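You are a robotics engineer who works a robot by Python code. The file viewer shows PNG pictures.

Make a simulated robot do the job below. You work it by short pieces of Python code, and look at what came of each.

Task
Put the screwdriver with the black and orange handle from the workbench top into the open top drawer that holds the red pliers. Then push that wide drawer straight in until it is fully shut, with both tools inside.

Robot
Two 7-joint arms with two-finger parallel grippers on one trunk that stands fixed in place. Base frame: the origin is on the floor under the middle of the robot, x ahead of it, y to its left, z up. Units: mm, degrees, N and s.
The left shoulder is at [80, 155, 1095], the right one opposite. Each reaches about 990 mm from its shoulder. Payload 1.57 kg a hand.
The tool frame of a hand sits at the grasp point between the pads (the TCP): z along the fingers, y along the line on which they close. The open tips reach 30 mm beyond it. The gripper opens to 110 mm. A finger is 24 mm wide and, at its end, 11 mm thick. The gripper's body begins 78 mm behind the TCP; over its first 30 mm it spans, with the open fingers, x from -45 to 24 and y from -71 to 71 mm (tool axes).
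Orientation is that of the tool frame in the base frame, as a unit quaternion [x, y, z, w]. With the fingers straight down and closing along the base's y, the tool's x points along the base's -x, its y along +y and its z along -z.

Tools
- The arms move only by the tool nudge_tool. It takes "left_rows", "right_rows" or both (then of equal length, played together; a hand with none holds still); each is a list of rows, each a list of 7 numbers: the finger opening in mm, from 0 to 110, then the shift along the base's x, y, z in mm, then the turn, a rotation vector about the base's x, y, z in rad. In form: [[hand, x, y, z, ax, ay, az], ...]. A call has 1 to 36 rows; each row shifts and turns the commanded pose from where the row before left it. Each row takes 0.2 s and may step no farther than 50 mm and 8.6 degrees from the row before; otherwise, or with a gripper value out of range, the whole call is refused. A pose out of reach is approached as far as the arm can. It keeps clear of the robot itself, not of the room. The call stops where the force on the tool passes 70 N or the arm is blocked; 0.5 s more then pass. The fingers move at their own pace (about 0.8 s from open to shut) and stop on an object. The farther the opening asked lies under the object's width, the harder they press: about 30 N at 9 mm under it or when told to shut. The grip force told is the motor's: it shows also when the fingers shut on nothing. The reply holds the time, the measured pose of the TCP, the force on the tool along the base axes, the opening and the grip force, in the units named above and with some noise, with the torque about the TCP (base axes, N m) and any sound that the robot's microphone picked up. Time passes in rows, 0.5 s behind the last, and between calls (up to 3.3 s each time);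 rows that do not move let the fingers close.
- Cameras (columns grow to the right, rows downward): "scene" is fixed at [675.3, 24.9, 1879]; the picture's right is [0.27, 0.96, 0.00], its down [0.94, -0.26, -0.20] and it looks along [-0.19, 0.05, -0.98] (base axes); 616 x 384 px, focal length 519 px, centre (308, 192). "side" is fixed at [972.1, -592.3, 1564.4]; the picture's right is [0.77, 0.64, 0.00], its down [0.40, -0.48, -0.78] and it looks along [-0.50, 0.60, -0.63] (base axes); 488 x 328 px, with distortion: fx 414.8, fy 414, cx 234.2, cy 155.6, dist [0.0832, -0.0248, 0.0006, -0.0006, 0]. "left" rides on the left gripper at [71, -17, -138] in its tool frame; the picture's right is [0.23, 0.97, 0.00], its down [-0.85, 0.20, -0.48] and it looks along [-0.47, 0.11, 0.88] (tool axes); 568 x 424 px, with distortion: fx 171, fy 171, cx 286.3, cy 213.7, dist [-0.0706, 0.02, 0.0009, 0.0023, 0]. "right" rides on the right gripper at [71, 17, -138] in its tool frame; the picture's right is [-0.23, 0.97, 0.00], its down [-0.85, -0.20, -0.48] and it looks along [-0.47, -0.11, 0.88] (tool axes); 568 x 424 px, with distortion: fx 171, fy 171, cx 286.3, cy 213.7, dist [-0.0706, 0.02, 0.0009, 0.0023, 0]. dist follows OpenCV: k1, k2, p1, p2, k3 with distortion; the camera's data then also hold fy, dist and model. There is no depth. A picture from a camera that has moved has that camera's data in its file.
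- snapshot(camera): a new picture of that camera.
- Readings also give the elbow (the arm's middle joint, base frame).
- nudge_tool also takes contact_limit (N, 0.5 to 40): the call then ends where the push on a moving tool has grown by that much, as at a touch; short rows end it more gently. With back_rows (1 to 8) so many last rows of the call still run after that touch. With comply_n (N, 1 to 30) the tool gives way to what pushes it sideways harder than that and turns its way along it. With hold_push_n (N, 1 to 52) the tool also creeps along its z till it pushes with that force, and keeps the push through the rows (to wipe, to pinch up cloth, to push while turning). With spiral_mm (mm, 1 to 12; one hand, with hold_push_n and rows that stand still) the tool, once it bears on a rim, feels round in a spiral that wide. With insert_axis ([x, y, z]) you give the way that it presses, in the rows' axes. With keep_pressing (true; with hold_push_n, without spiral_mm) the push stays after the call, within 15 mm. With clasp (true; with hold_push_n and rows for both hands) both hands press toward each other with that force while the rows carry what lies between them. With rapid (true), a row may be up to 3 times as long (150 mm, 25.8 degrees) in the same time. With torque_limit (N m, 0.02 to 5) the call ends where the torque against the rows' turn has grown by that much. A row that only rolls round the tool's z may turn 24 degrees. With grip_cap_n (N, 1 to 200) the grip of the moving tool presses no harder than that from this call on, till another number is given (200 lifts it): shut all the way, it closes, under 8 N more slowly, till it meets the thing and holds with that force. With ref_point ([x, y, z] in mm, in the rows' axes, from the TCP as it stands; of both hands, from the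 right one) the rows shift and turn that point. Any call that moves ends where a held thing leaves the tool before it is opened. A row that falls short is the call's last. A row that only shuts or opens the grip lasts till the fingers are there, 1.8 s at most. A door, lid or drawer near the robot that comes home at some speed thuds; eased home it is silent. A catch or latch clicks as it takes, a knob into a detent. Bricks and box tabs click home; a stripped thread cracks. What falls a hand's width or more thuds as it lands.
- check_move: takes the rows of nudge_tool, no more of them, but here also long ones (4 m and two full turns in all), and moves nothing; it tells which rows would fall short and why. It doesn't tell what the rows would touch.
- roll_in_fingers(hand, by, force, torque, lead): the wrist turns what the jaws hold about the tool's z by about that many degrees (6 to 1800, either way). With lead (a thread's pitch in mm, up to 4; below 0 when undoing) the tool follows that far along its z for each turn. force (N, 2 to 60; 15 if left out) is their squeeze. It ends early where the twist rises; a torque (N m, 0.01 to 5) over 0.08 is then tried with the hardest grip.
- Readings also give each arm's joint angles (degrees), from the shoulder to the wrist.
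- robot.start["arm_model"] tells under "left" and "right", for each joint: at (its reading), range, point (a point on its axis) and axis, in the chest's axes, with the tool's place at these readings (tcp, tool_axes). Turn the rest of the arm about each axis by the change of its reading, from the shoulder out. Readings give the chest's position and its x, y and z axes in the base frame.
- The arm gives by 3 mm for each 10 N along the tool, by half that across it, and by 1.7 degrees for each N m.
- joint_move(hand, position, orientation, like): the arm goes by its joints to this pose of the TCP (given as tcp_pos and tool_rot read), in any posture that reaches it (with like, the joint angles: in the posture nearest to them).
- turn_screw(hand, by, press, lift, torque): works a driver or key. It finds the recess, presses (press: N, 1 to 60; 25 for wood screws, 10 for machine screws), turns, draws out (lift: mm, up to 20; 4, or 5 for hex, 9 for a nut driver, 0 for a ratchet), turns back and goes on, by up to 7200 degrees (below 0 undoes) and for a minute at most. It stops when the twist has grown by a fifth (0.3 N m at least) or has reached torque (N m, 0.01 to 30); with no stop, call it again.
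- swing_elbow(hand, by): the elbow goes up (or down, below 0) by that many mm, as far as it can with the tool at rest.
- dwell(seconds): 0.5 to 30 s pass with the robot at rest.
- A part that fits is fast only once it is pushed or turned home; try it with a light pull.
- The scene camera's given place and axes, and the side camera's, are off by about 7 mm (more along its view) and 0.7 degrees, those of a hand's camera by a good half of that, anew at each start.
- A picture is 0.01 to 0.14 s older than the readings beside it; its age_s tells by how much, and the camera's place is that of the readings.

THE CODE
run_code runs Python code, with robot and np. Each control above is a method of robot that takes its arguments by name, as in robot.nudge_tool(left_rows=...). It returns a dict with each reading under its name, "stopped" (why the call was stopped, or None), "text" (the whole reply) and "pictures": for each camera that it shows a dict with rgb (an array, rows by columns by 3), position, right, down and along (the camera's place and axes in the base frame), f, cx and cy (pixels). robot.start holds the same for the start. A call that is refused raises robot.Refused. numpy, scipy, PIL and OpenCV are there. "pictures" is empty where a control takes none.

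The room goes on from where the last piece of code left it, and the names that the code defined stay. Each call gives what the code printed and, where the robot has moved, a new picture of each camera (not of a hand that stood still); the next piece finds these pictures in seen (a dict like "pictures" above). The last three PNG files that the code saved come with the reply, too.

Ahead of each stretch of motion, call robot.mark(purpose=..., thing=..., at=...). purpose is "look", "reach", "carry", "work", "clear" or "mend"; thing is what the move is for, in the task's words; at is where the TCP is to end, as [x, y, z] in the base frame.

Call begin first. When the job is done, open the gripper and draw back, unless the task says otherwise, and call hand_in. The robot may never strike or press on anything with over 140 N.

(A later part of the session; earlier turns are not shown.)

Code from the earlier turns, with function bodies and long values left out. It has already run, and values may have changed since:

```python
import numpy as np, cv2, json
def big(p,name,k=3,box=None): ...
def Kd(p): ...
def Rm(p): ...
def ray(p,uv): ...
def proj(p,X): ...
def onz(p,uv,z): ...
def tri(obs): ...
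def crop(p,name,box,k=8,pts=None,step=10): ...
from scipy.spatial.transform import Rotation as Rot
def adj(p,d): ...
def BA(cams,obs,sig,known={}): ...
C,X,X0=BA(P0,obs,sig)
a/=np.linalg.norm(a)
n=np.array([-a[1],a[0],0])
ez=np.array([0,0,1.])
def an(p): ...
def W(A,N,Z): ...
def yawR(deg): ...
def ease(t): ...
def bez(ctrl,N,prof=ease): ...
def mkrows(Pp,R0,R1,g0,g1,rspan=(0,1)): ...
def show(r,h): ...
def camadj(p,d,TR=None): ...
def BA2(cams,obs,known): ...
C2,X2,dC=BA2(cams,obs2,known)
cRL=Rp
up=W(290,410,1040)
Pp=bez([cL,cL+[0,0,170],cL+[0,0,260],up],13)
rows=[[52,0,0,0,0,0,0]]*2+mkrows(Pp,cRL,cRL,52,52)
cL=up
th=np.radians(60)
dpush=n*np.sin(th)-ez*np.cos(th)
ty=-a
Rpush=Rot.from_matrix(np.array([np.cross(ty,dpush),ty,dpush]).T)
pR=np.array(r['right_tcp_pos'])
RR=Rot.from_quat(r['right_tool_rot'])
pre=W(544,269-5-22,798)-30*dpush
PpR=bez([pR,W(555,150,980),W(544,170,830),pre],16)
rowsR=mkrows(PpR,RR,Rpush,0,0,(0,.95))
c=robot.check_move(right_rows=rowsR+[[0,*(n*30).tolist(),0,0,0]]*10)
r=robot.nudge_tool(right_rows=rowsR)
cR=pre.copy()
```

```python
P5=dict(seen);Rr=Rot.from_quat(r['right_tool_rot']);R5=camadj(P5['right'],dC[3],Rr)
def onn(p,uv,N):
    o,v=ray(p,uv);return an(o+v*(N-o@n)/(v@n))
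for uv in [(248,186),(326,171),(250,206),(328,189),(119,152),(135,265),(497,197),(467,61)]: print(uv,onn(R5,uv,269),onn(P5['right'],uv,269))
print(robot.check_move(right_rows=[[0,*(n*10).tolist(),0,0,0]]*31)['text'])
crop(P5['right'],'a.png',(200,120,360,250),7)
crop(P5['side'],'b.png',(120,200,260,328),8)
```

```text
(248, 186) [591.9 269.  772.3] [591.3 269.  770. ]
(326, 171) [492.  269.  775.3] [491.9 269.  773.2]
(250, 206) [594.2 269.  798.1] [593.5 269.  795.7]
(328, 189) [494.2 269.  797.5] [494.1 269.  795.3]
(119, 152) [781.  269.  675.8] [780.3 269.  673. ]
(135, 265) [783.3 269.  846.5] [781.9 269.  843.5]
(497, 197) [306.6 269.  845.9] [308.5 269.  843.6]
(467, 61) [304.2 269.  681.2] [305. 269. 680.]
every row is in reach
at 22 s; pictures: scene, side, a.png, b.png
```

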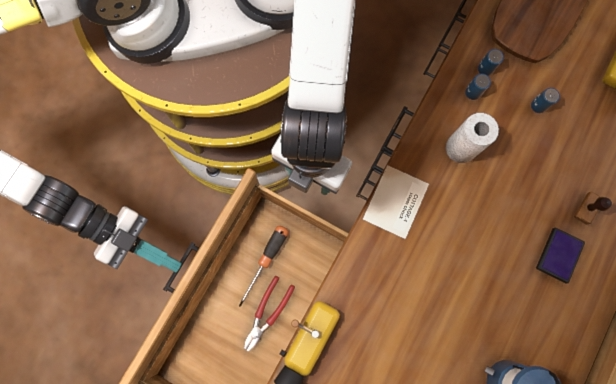

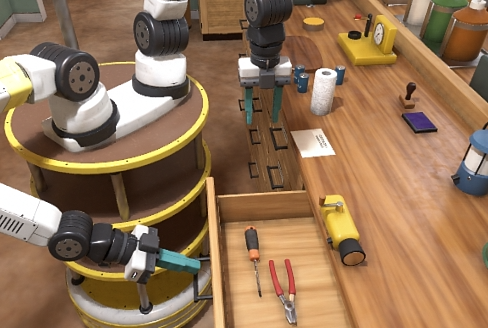

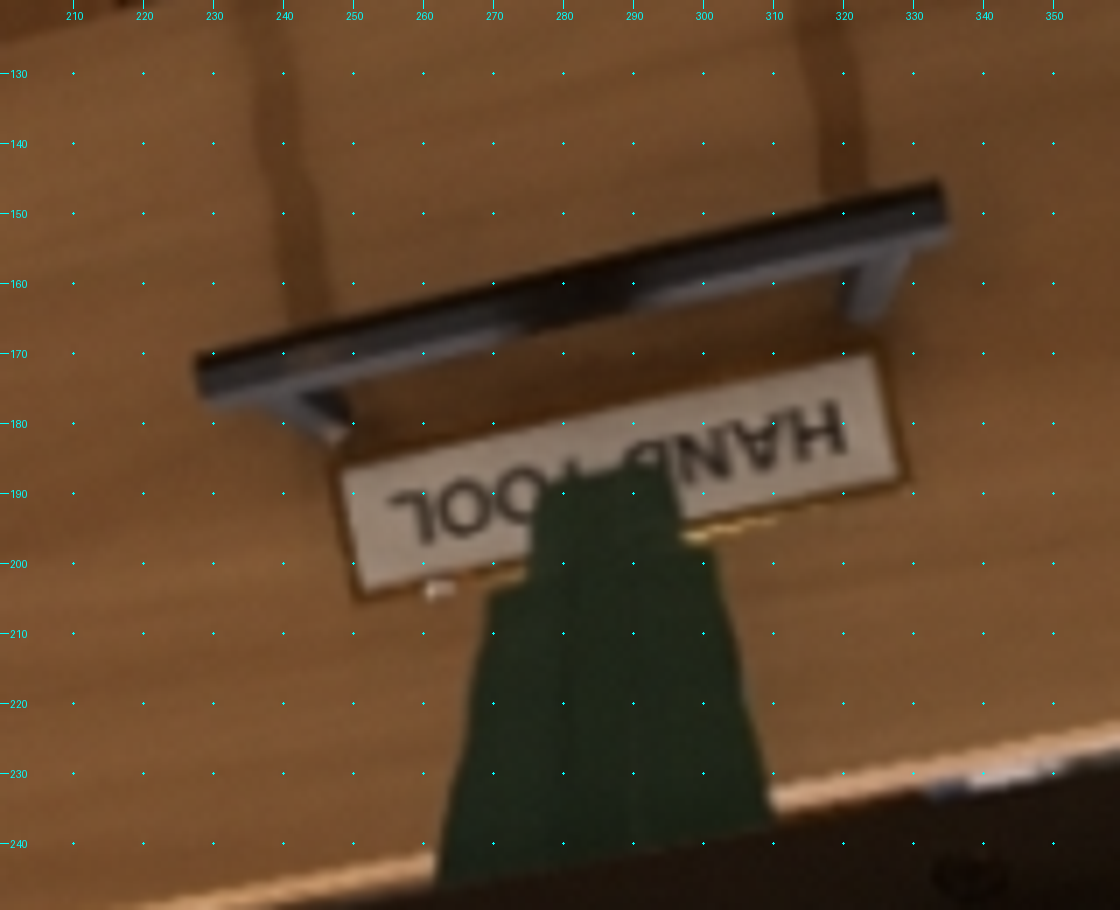

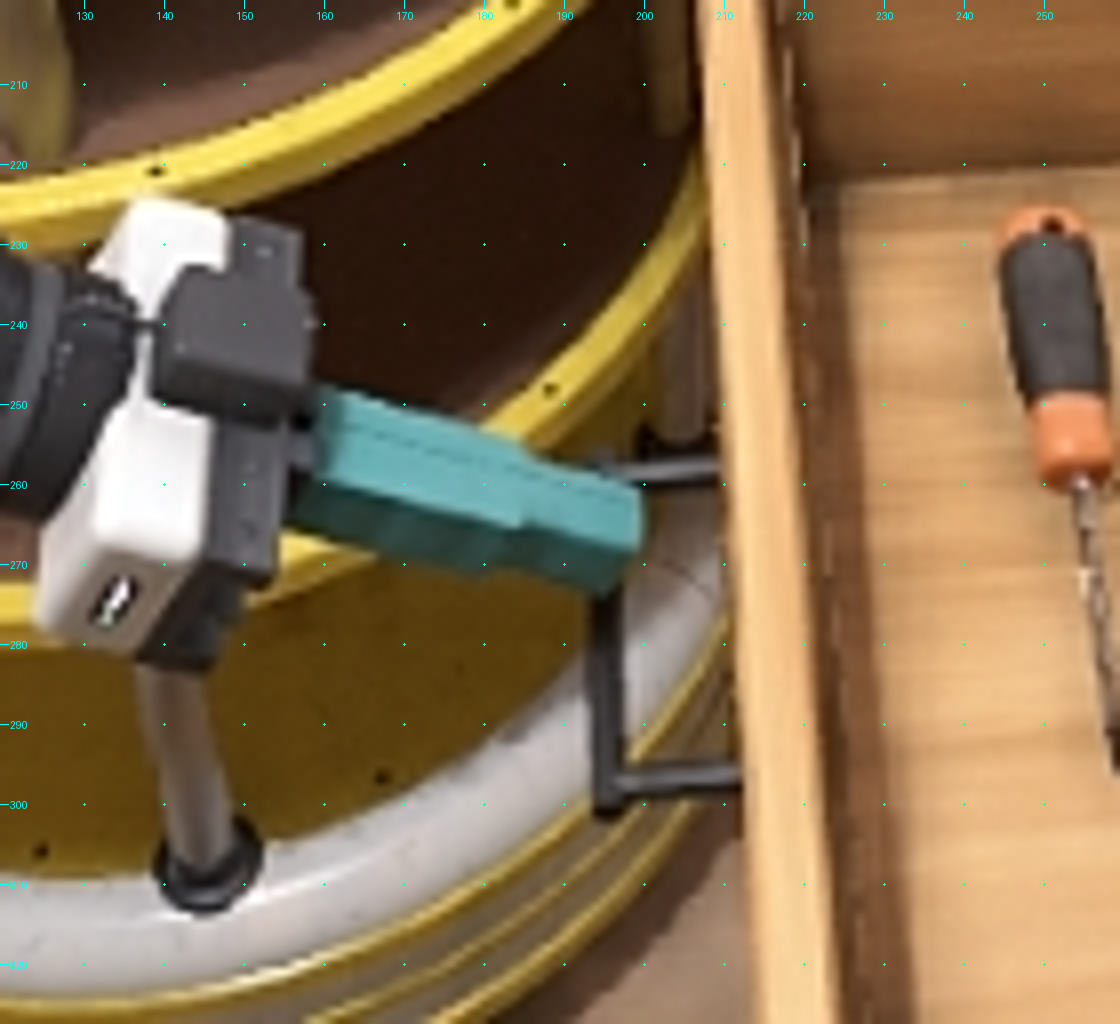

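```python
st=[4,6,6,6,6,6,8,10,12,14]+[16]*8+[14,12,10,8,6,5]
print(sum(st))
rows=[[0,*(n*d+ez*(1.3 if i<3 else 0)).tolist(),0,0,0] for i,d in enumerate(st)]
robot.mark(purpose='work',thing='wide top drawer',at=(cR+n*283+ez*4).tolist())
r=robot.nudge_tool(right_rows=rows);show(r,'right');print([l for l in r['text'].split('\n') if 'sound' in l or 'hear' in l])
```

```text
261
stopped None
right tcp_pos [719.1, -46.8, 817.0]
right tool_rot [-0.334, 0.8, 0.192, 0.461]
right force [-1.4, -3.0, -0.9]
right ft_torque [-0.02, 0.04, -0.01]
right grip_width [0.1]
right finger_force [21.3]
right joint angles [52.3, 86.5, 64.4, 104.9, 45.8, -14.6, -141.3]
right elbow [342.8, -440.0, 1056.3]
an [542.6 474.2 817. ]
[]
at 27 s; pictures: scene, right, side
```

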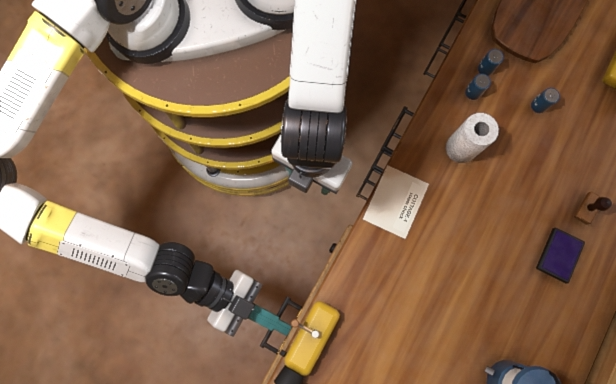

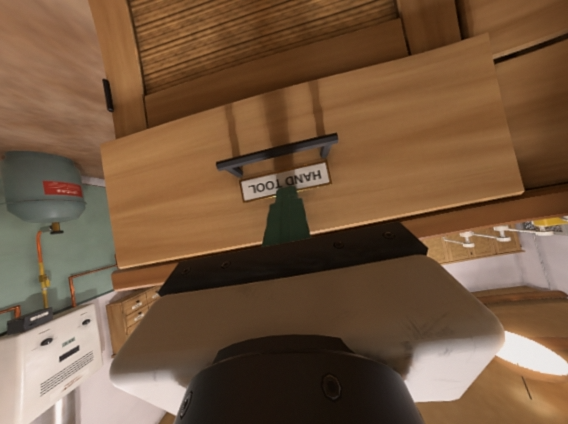

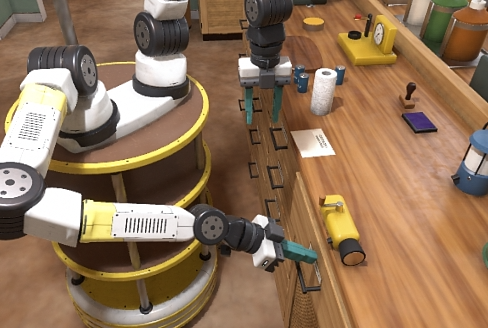

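```python
P6=dict(seen)
r=robot.nudge_tool(right_rows=[[0,*(n*3).tolist(),0,0,0]]*13,contact_limit=14);show(r,'right');print(r['text'])
```

```text
stopped stopped in row 10 (right hand): the force on the tool changed by as much as was asked; the commanded pose now lies on the row's line, as far along as the tool got
right tcp_pos [734.3, -30.1, 817.0]
right tool_rot [-0.334, 0.799, 0.192, 0.462]
right force [-3.3, -3.3, 1.5]
right ft_torque [0.02, 0.0, 0.01]
right grip_width [0.1]
right finger_force [21.8]
right joint angles [49.2, 87.2, 64.7, 101.9, 47.3, -14.8, -142.0]
right elbow [362.2, -425.7, 1052.9]
an [541.6 496.7 817. ]
time_s: 29.3
left_tcp_pos: [495.6, 85.5, 1038.2]
left_tool_rot: [0.38, 0.925, 0.001, -0.002]
left_force: [0.5, 0.2, -0.2]
left_ft_torque: [-0.01, -0.03, 0.0]
left_grip_width: 51.6
left_finger_force: 0.1
left_joint angles: [-11.4, 14.2, 2.3, 116.1, -12.0, 52.4, -23.6]
left_elbow: [210.4, 188.6, 1462.9]
right_tcp_pos: [734.3, -30.1, 817.0]
right_tool_rot: [-0.334, 0.799, 0.192, 0.462]
right_force: [-3.3, -3.3, 1.5]
right_ft_torque: [0.02, 0.0, 0.01]
right_grip_width: 0.1
right_finger_force: 21.8
right_joint angles: [49.2, 87.2, 64.7, 101.9, 47.3, -14.8, -142.0]
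right_elbow: [362.2, -425.7, 1052.9]
right joints allow a turn about the tool's z of: [350.0, -210.0]
chest position: [83.3, -0.7, 1094.2]
chest axes: [[1.0, 0.0003, -0.0031], [-0.0003, 1.0, 0.0008], [0.0031, -0.0008, 1.0]]
heard: thud
stopped in row 10 (right hand): the force on the tool changed by as much as was asked; the commanded pose now lies on the row's line, as far along as the tool got
at 29 s; pictures: scene, right, side
```

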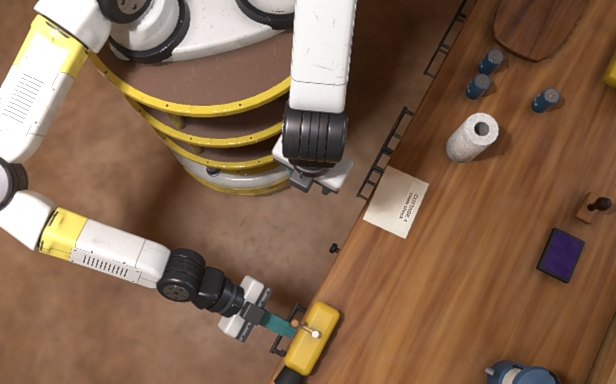

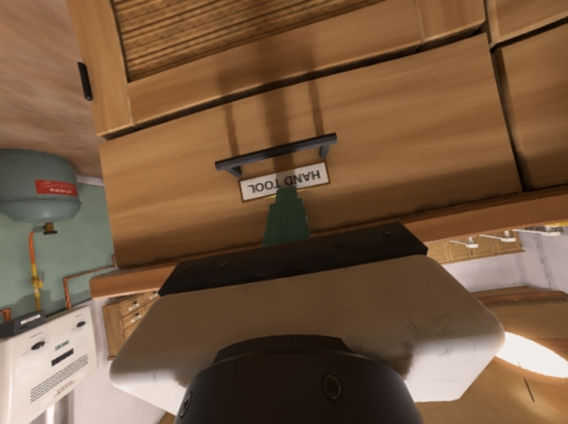

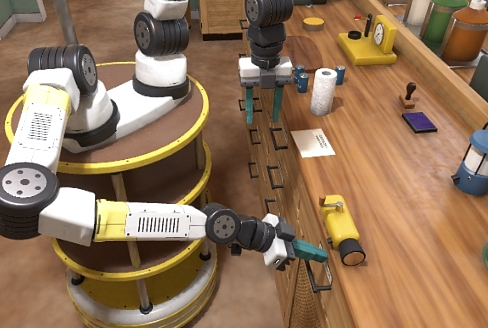

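```python
P7=dict(seen)
sh=(X['H1']+X['H2']-X['h1']-X['h2'])@n/2;print(sh)
hp=[X['h1']+n*sh,X['h2']+n*sh]
crop(P7['scene'],'a.png',(240,280,350,384),9,proj(C['scene'],hp))
crop(P7['side'],'b.png',(260,190,380,328),8,proj(C['side'],hp))
big(P7['right'],'c.png',3)
```

```text
258.9788897538352
at 29 s; pictures: a.png, b.png, c.png
```

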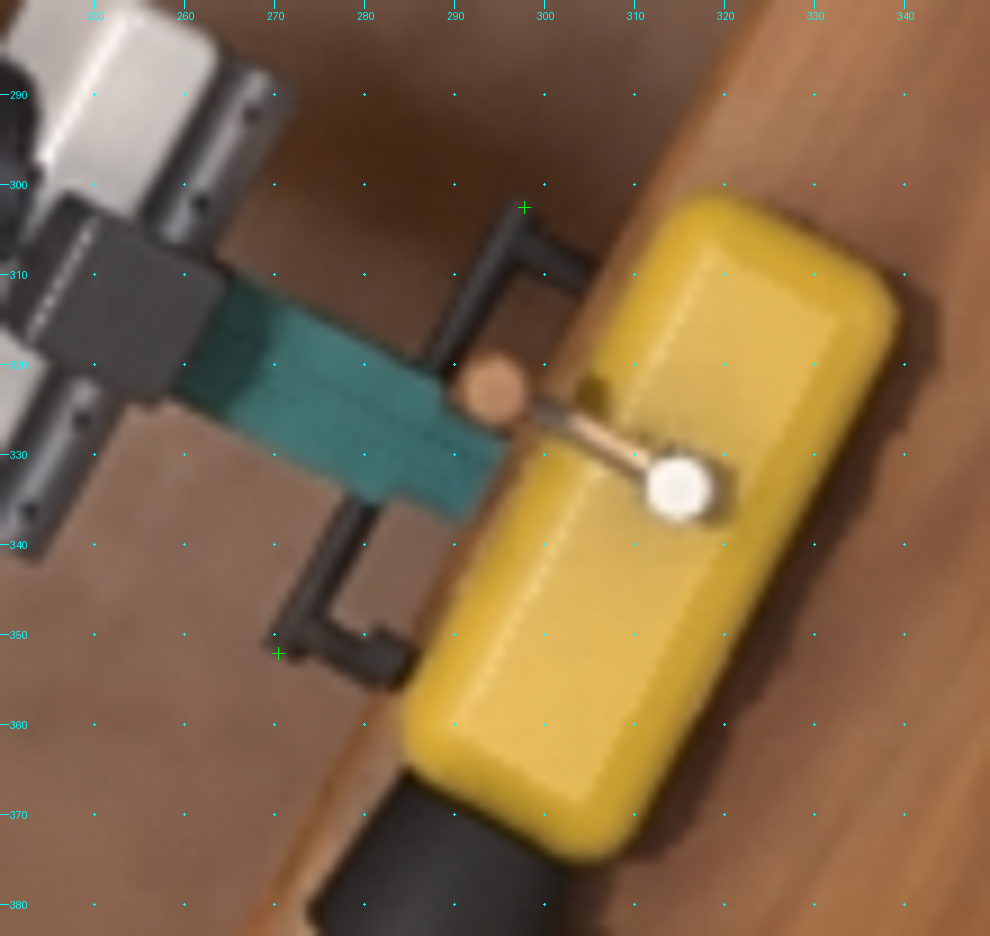

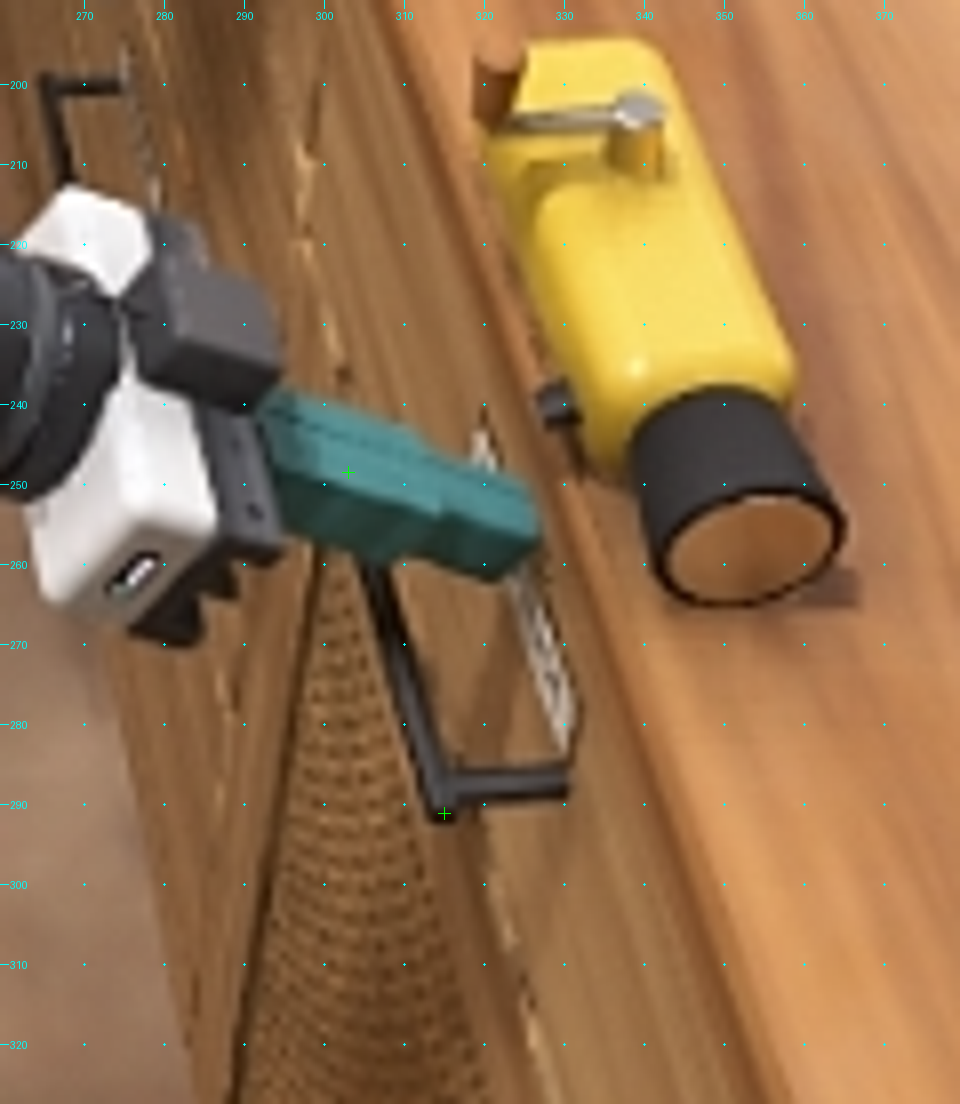

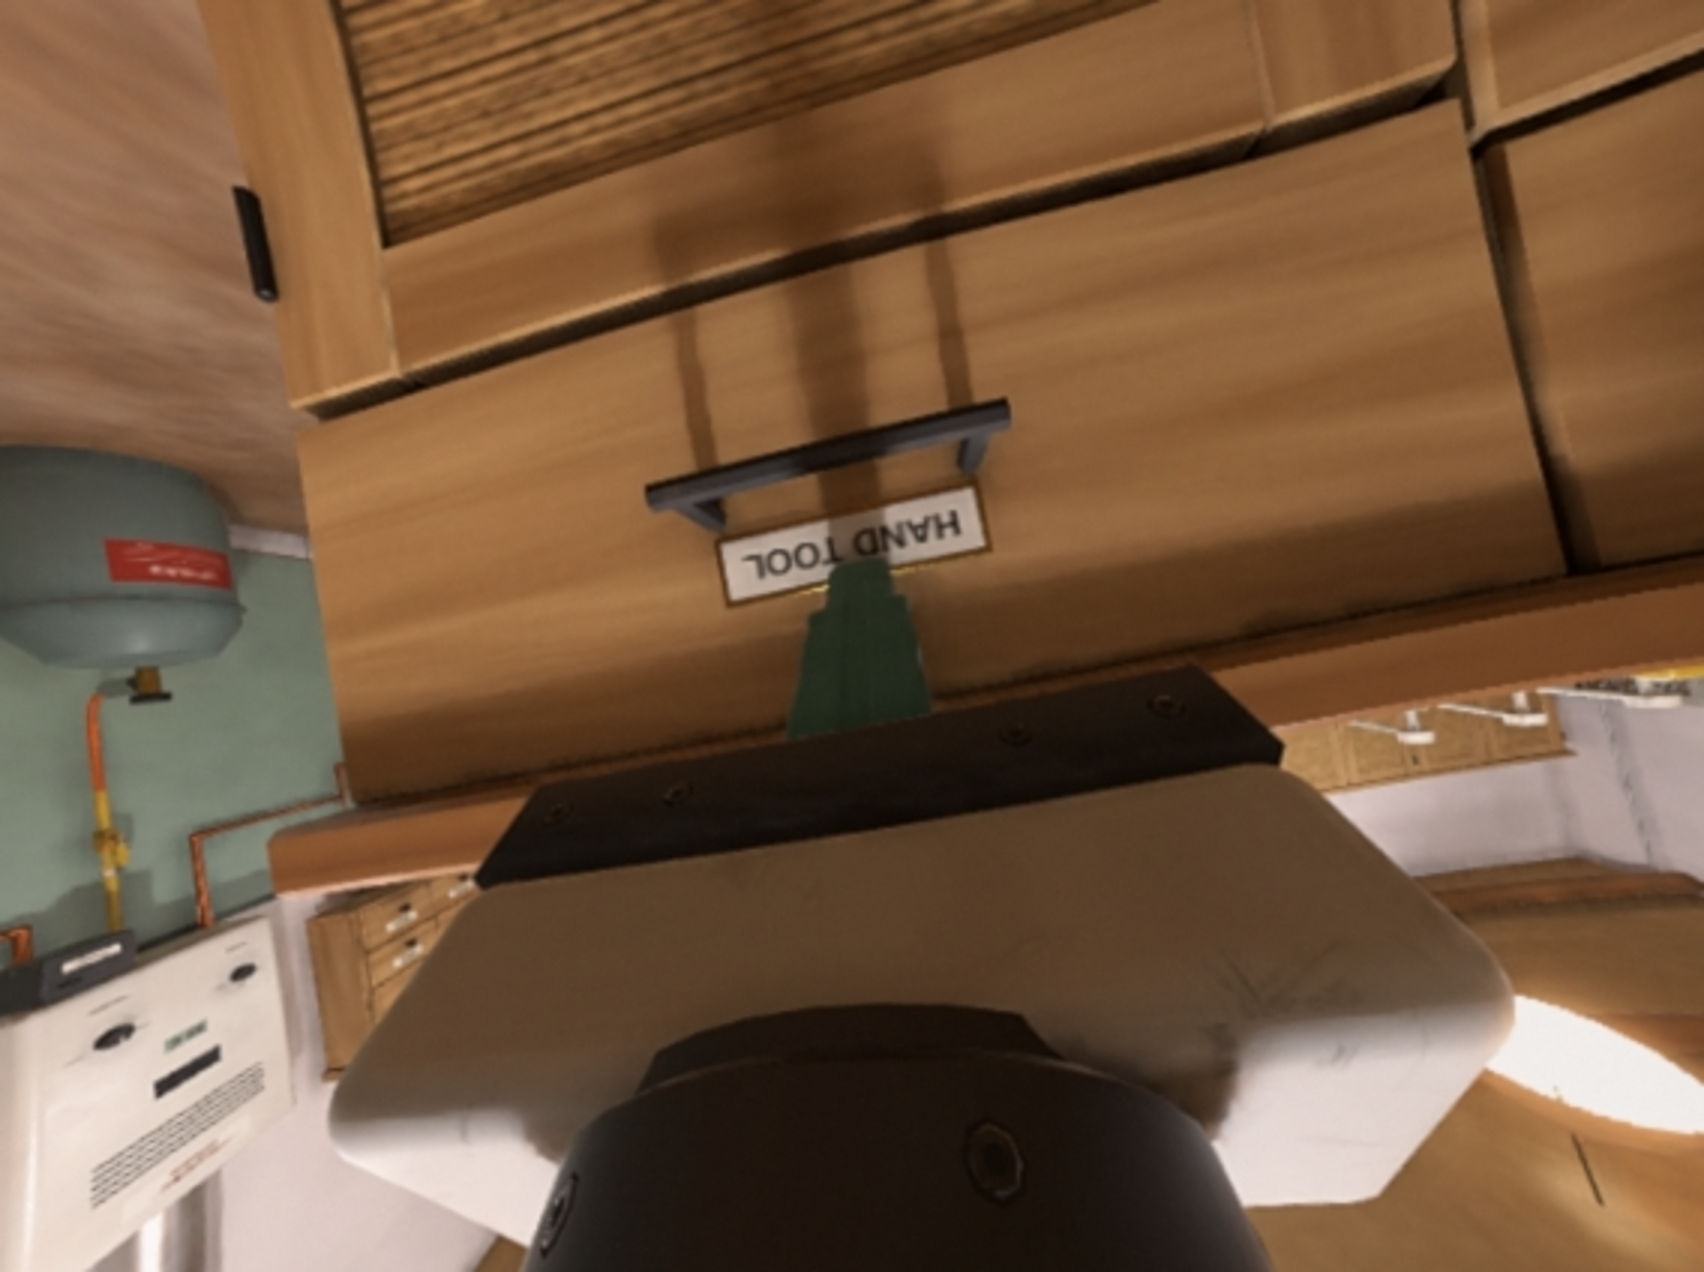

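```python
cR=np.array(r['right_tcp_pos']);end=cR-n*140+ez*70
Pp=bez([cR,cR-n*70+ez*5,end],8)
rows=mkrows(Pp,Rpush,Rpush,0,80)
for i in range(2): rows[i][0]=0
robot.mark(purpose='clear',thing='wide top drawer',at=end.tolist())
r=robot.nudge_tool(right_rows=rows);show(r,'right')
```

```text
stopped None
right tcp_pos [636.4, -130.1, 887.5]
right tool_rot [-0.331, 0.8, 0.191, 0.462]
right force [0.2, 0.9, 0.3]
right ft_torque [-0.01, 0.03, 0.0]
right grip_width [79.8]
right finger_force [0.0]
right joint angles [67.9, 71.8, 65.5, 121.4, 49.3, -9.1, -139.1]
right elbow [251.9, -504.4, 1147.0]
an [542.8 356.8 887.5]
at 31 s; pictures: scene, right, side
```

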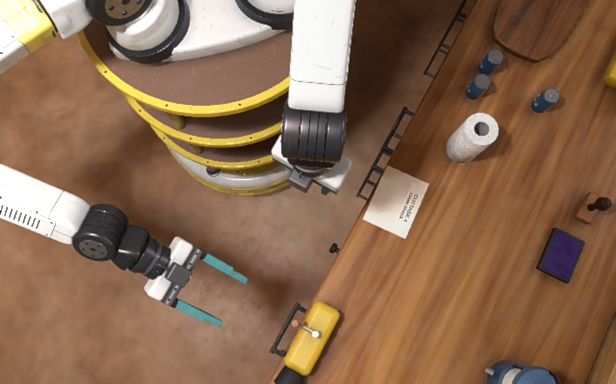

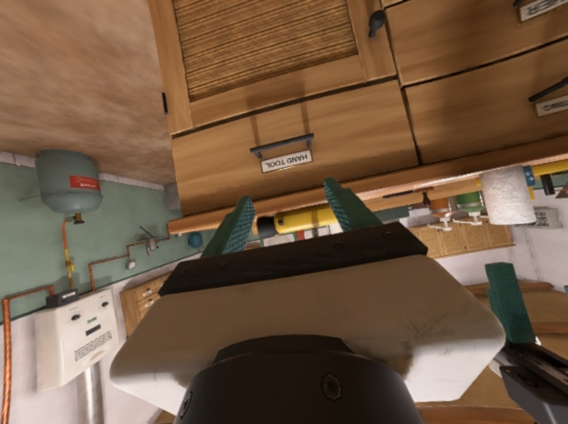

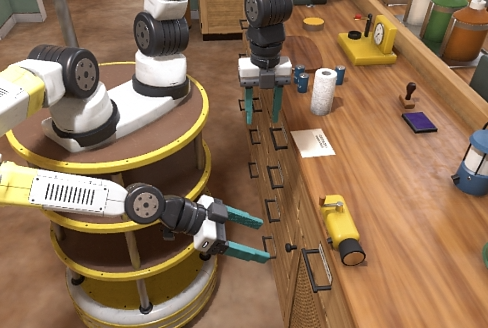

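```python
crop(seen['scene'],'a.png',(240,280,350,384),9,proj(C['scene'],hp))
crop(seen['side'],'b.png',(260,190,380,328),8,proj(C['side'],hp))
```

```text
at 31 s; pictures: a.png, b.png
```

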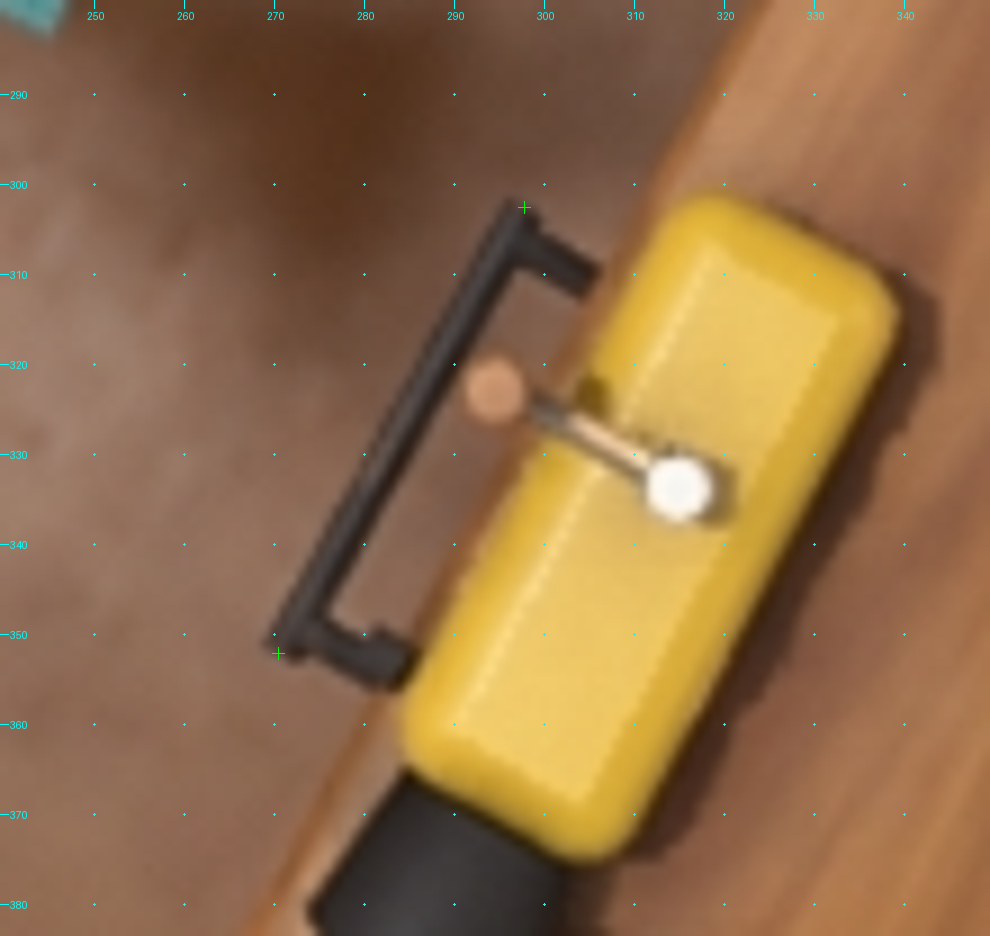

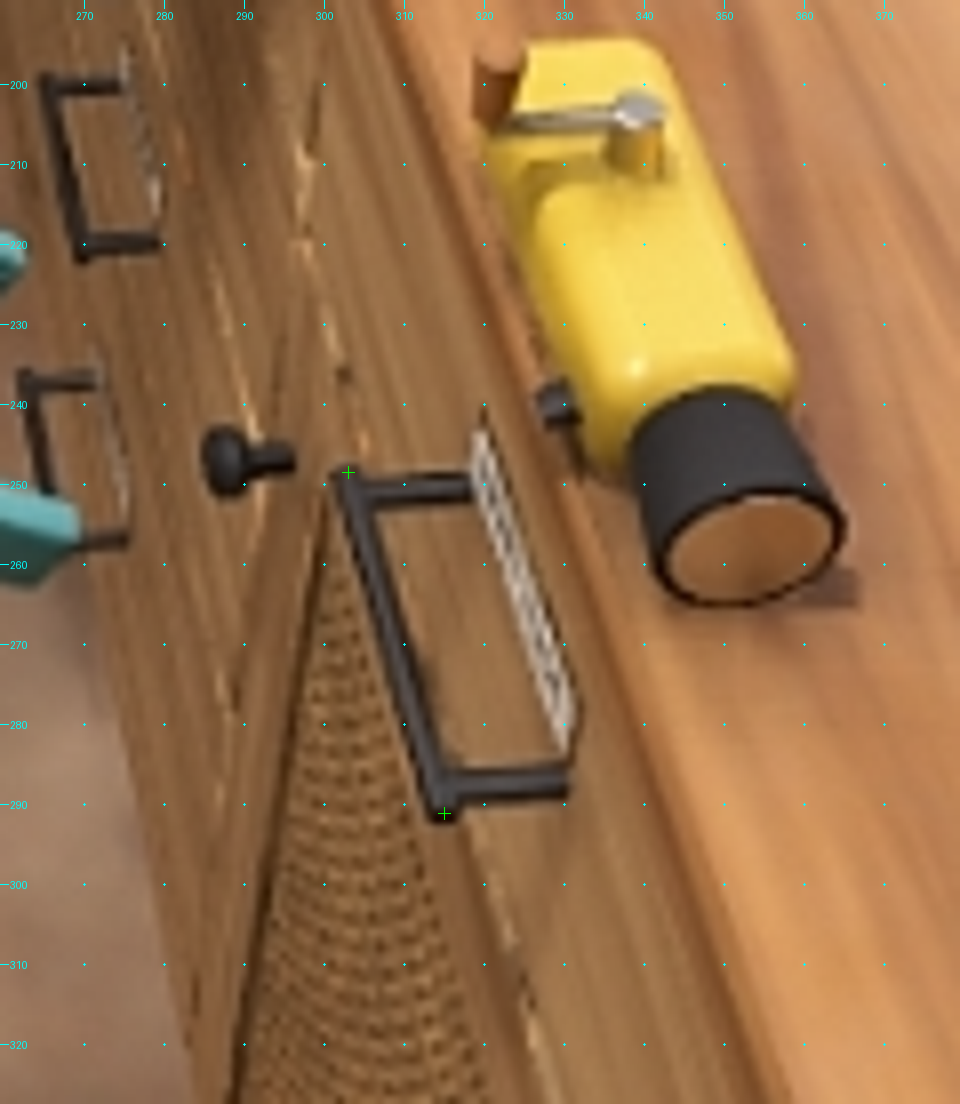

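Request:
hand_in()

```text
Handed in.
```

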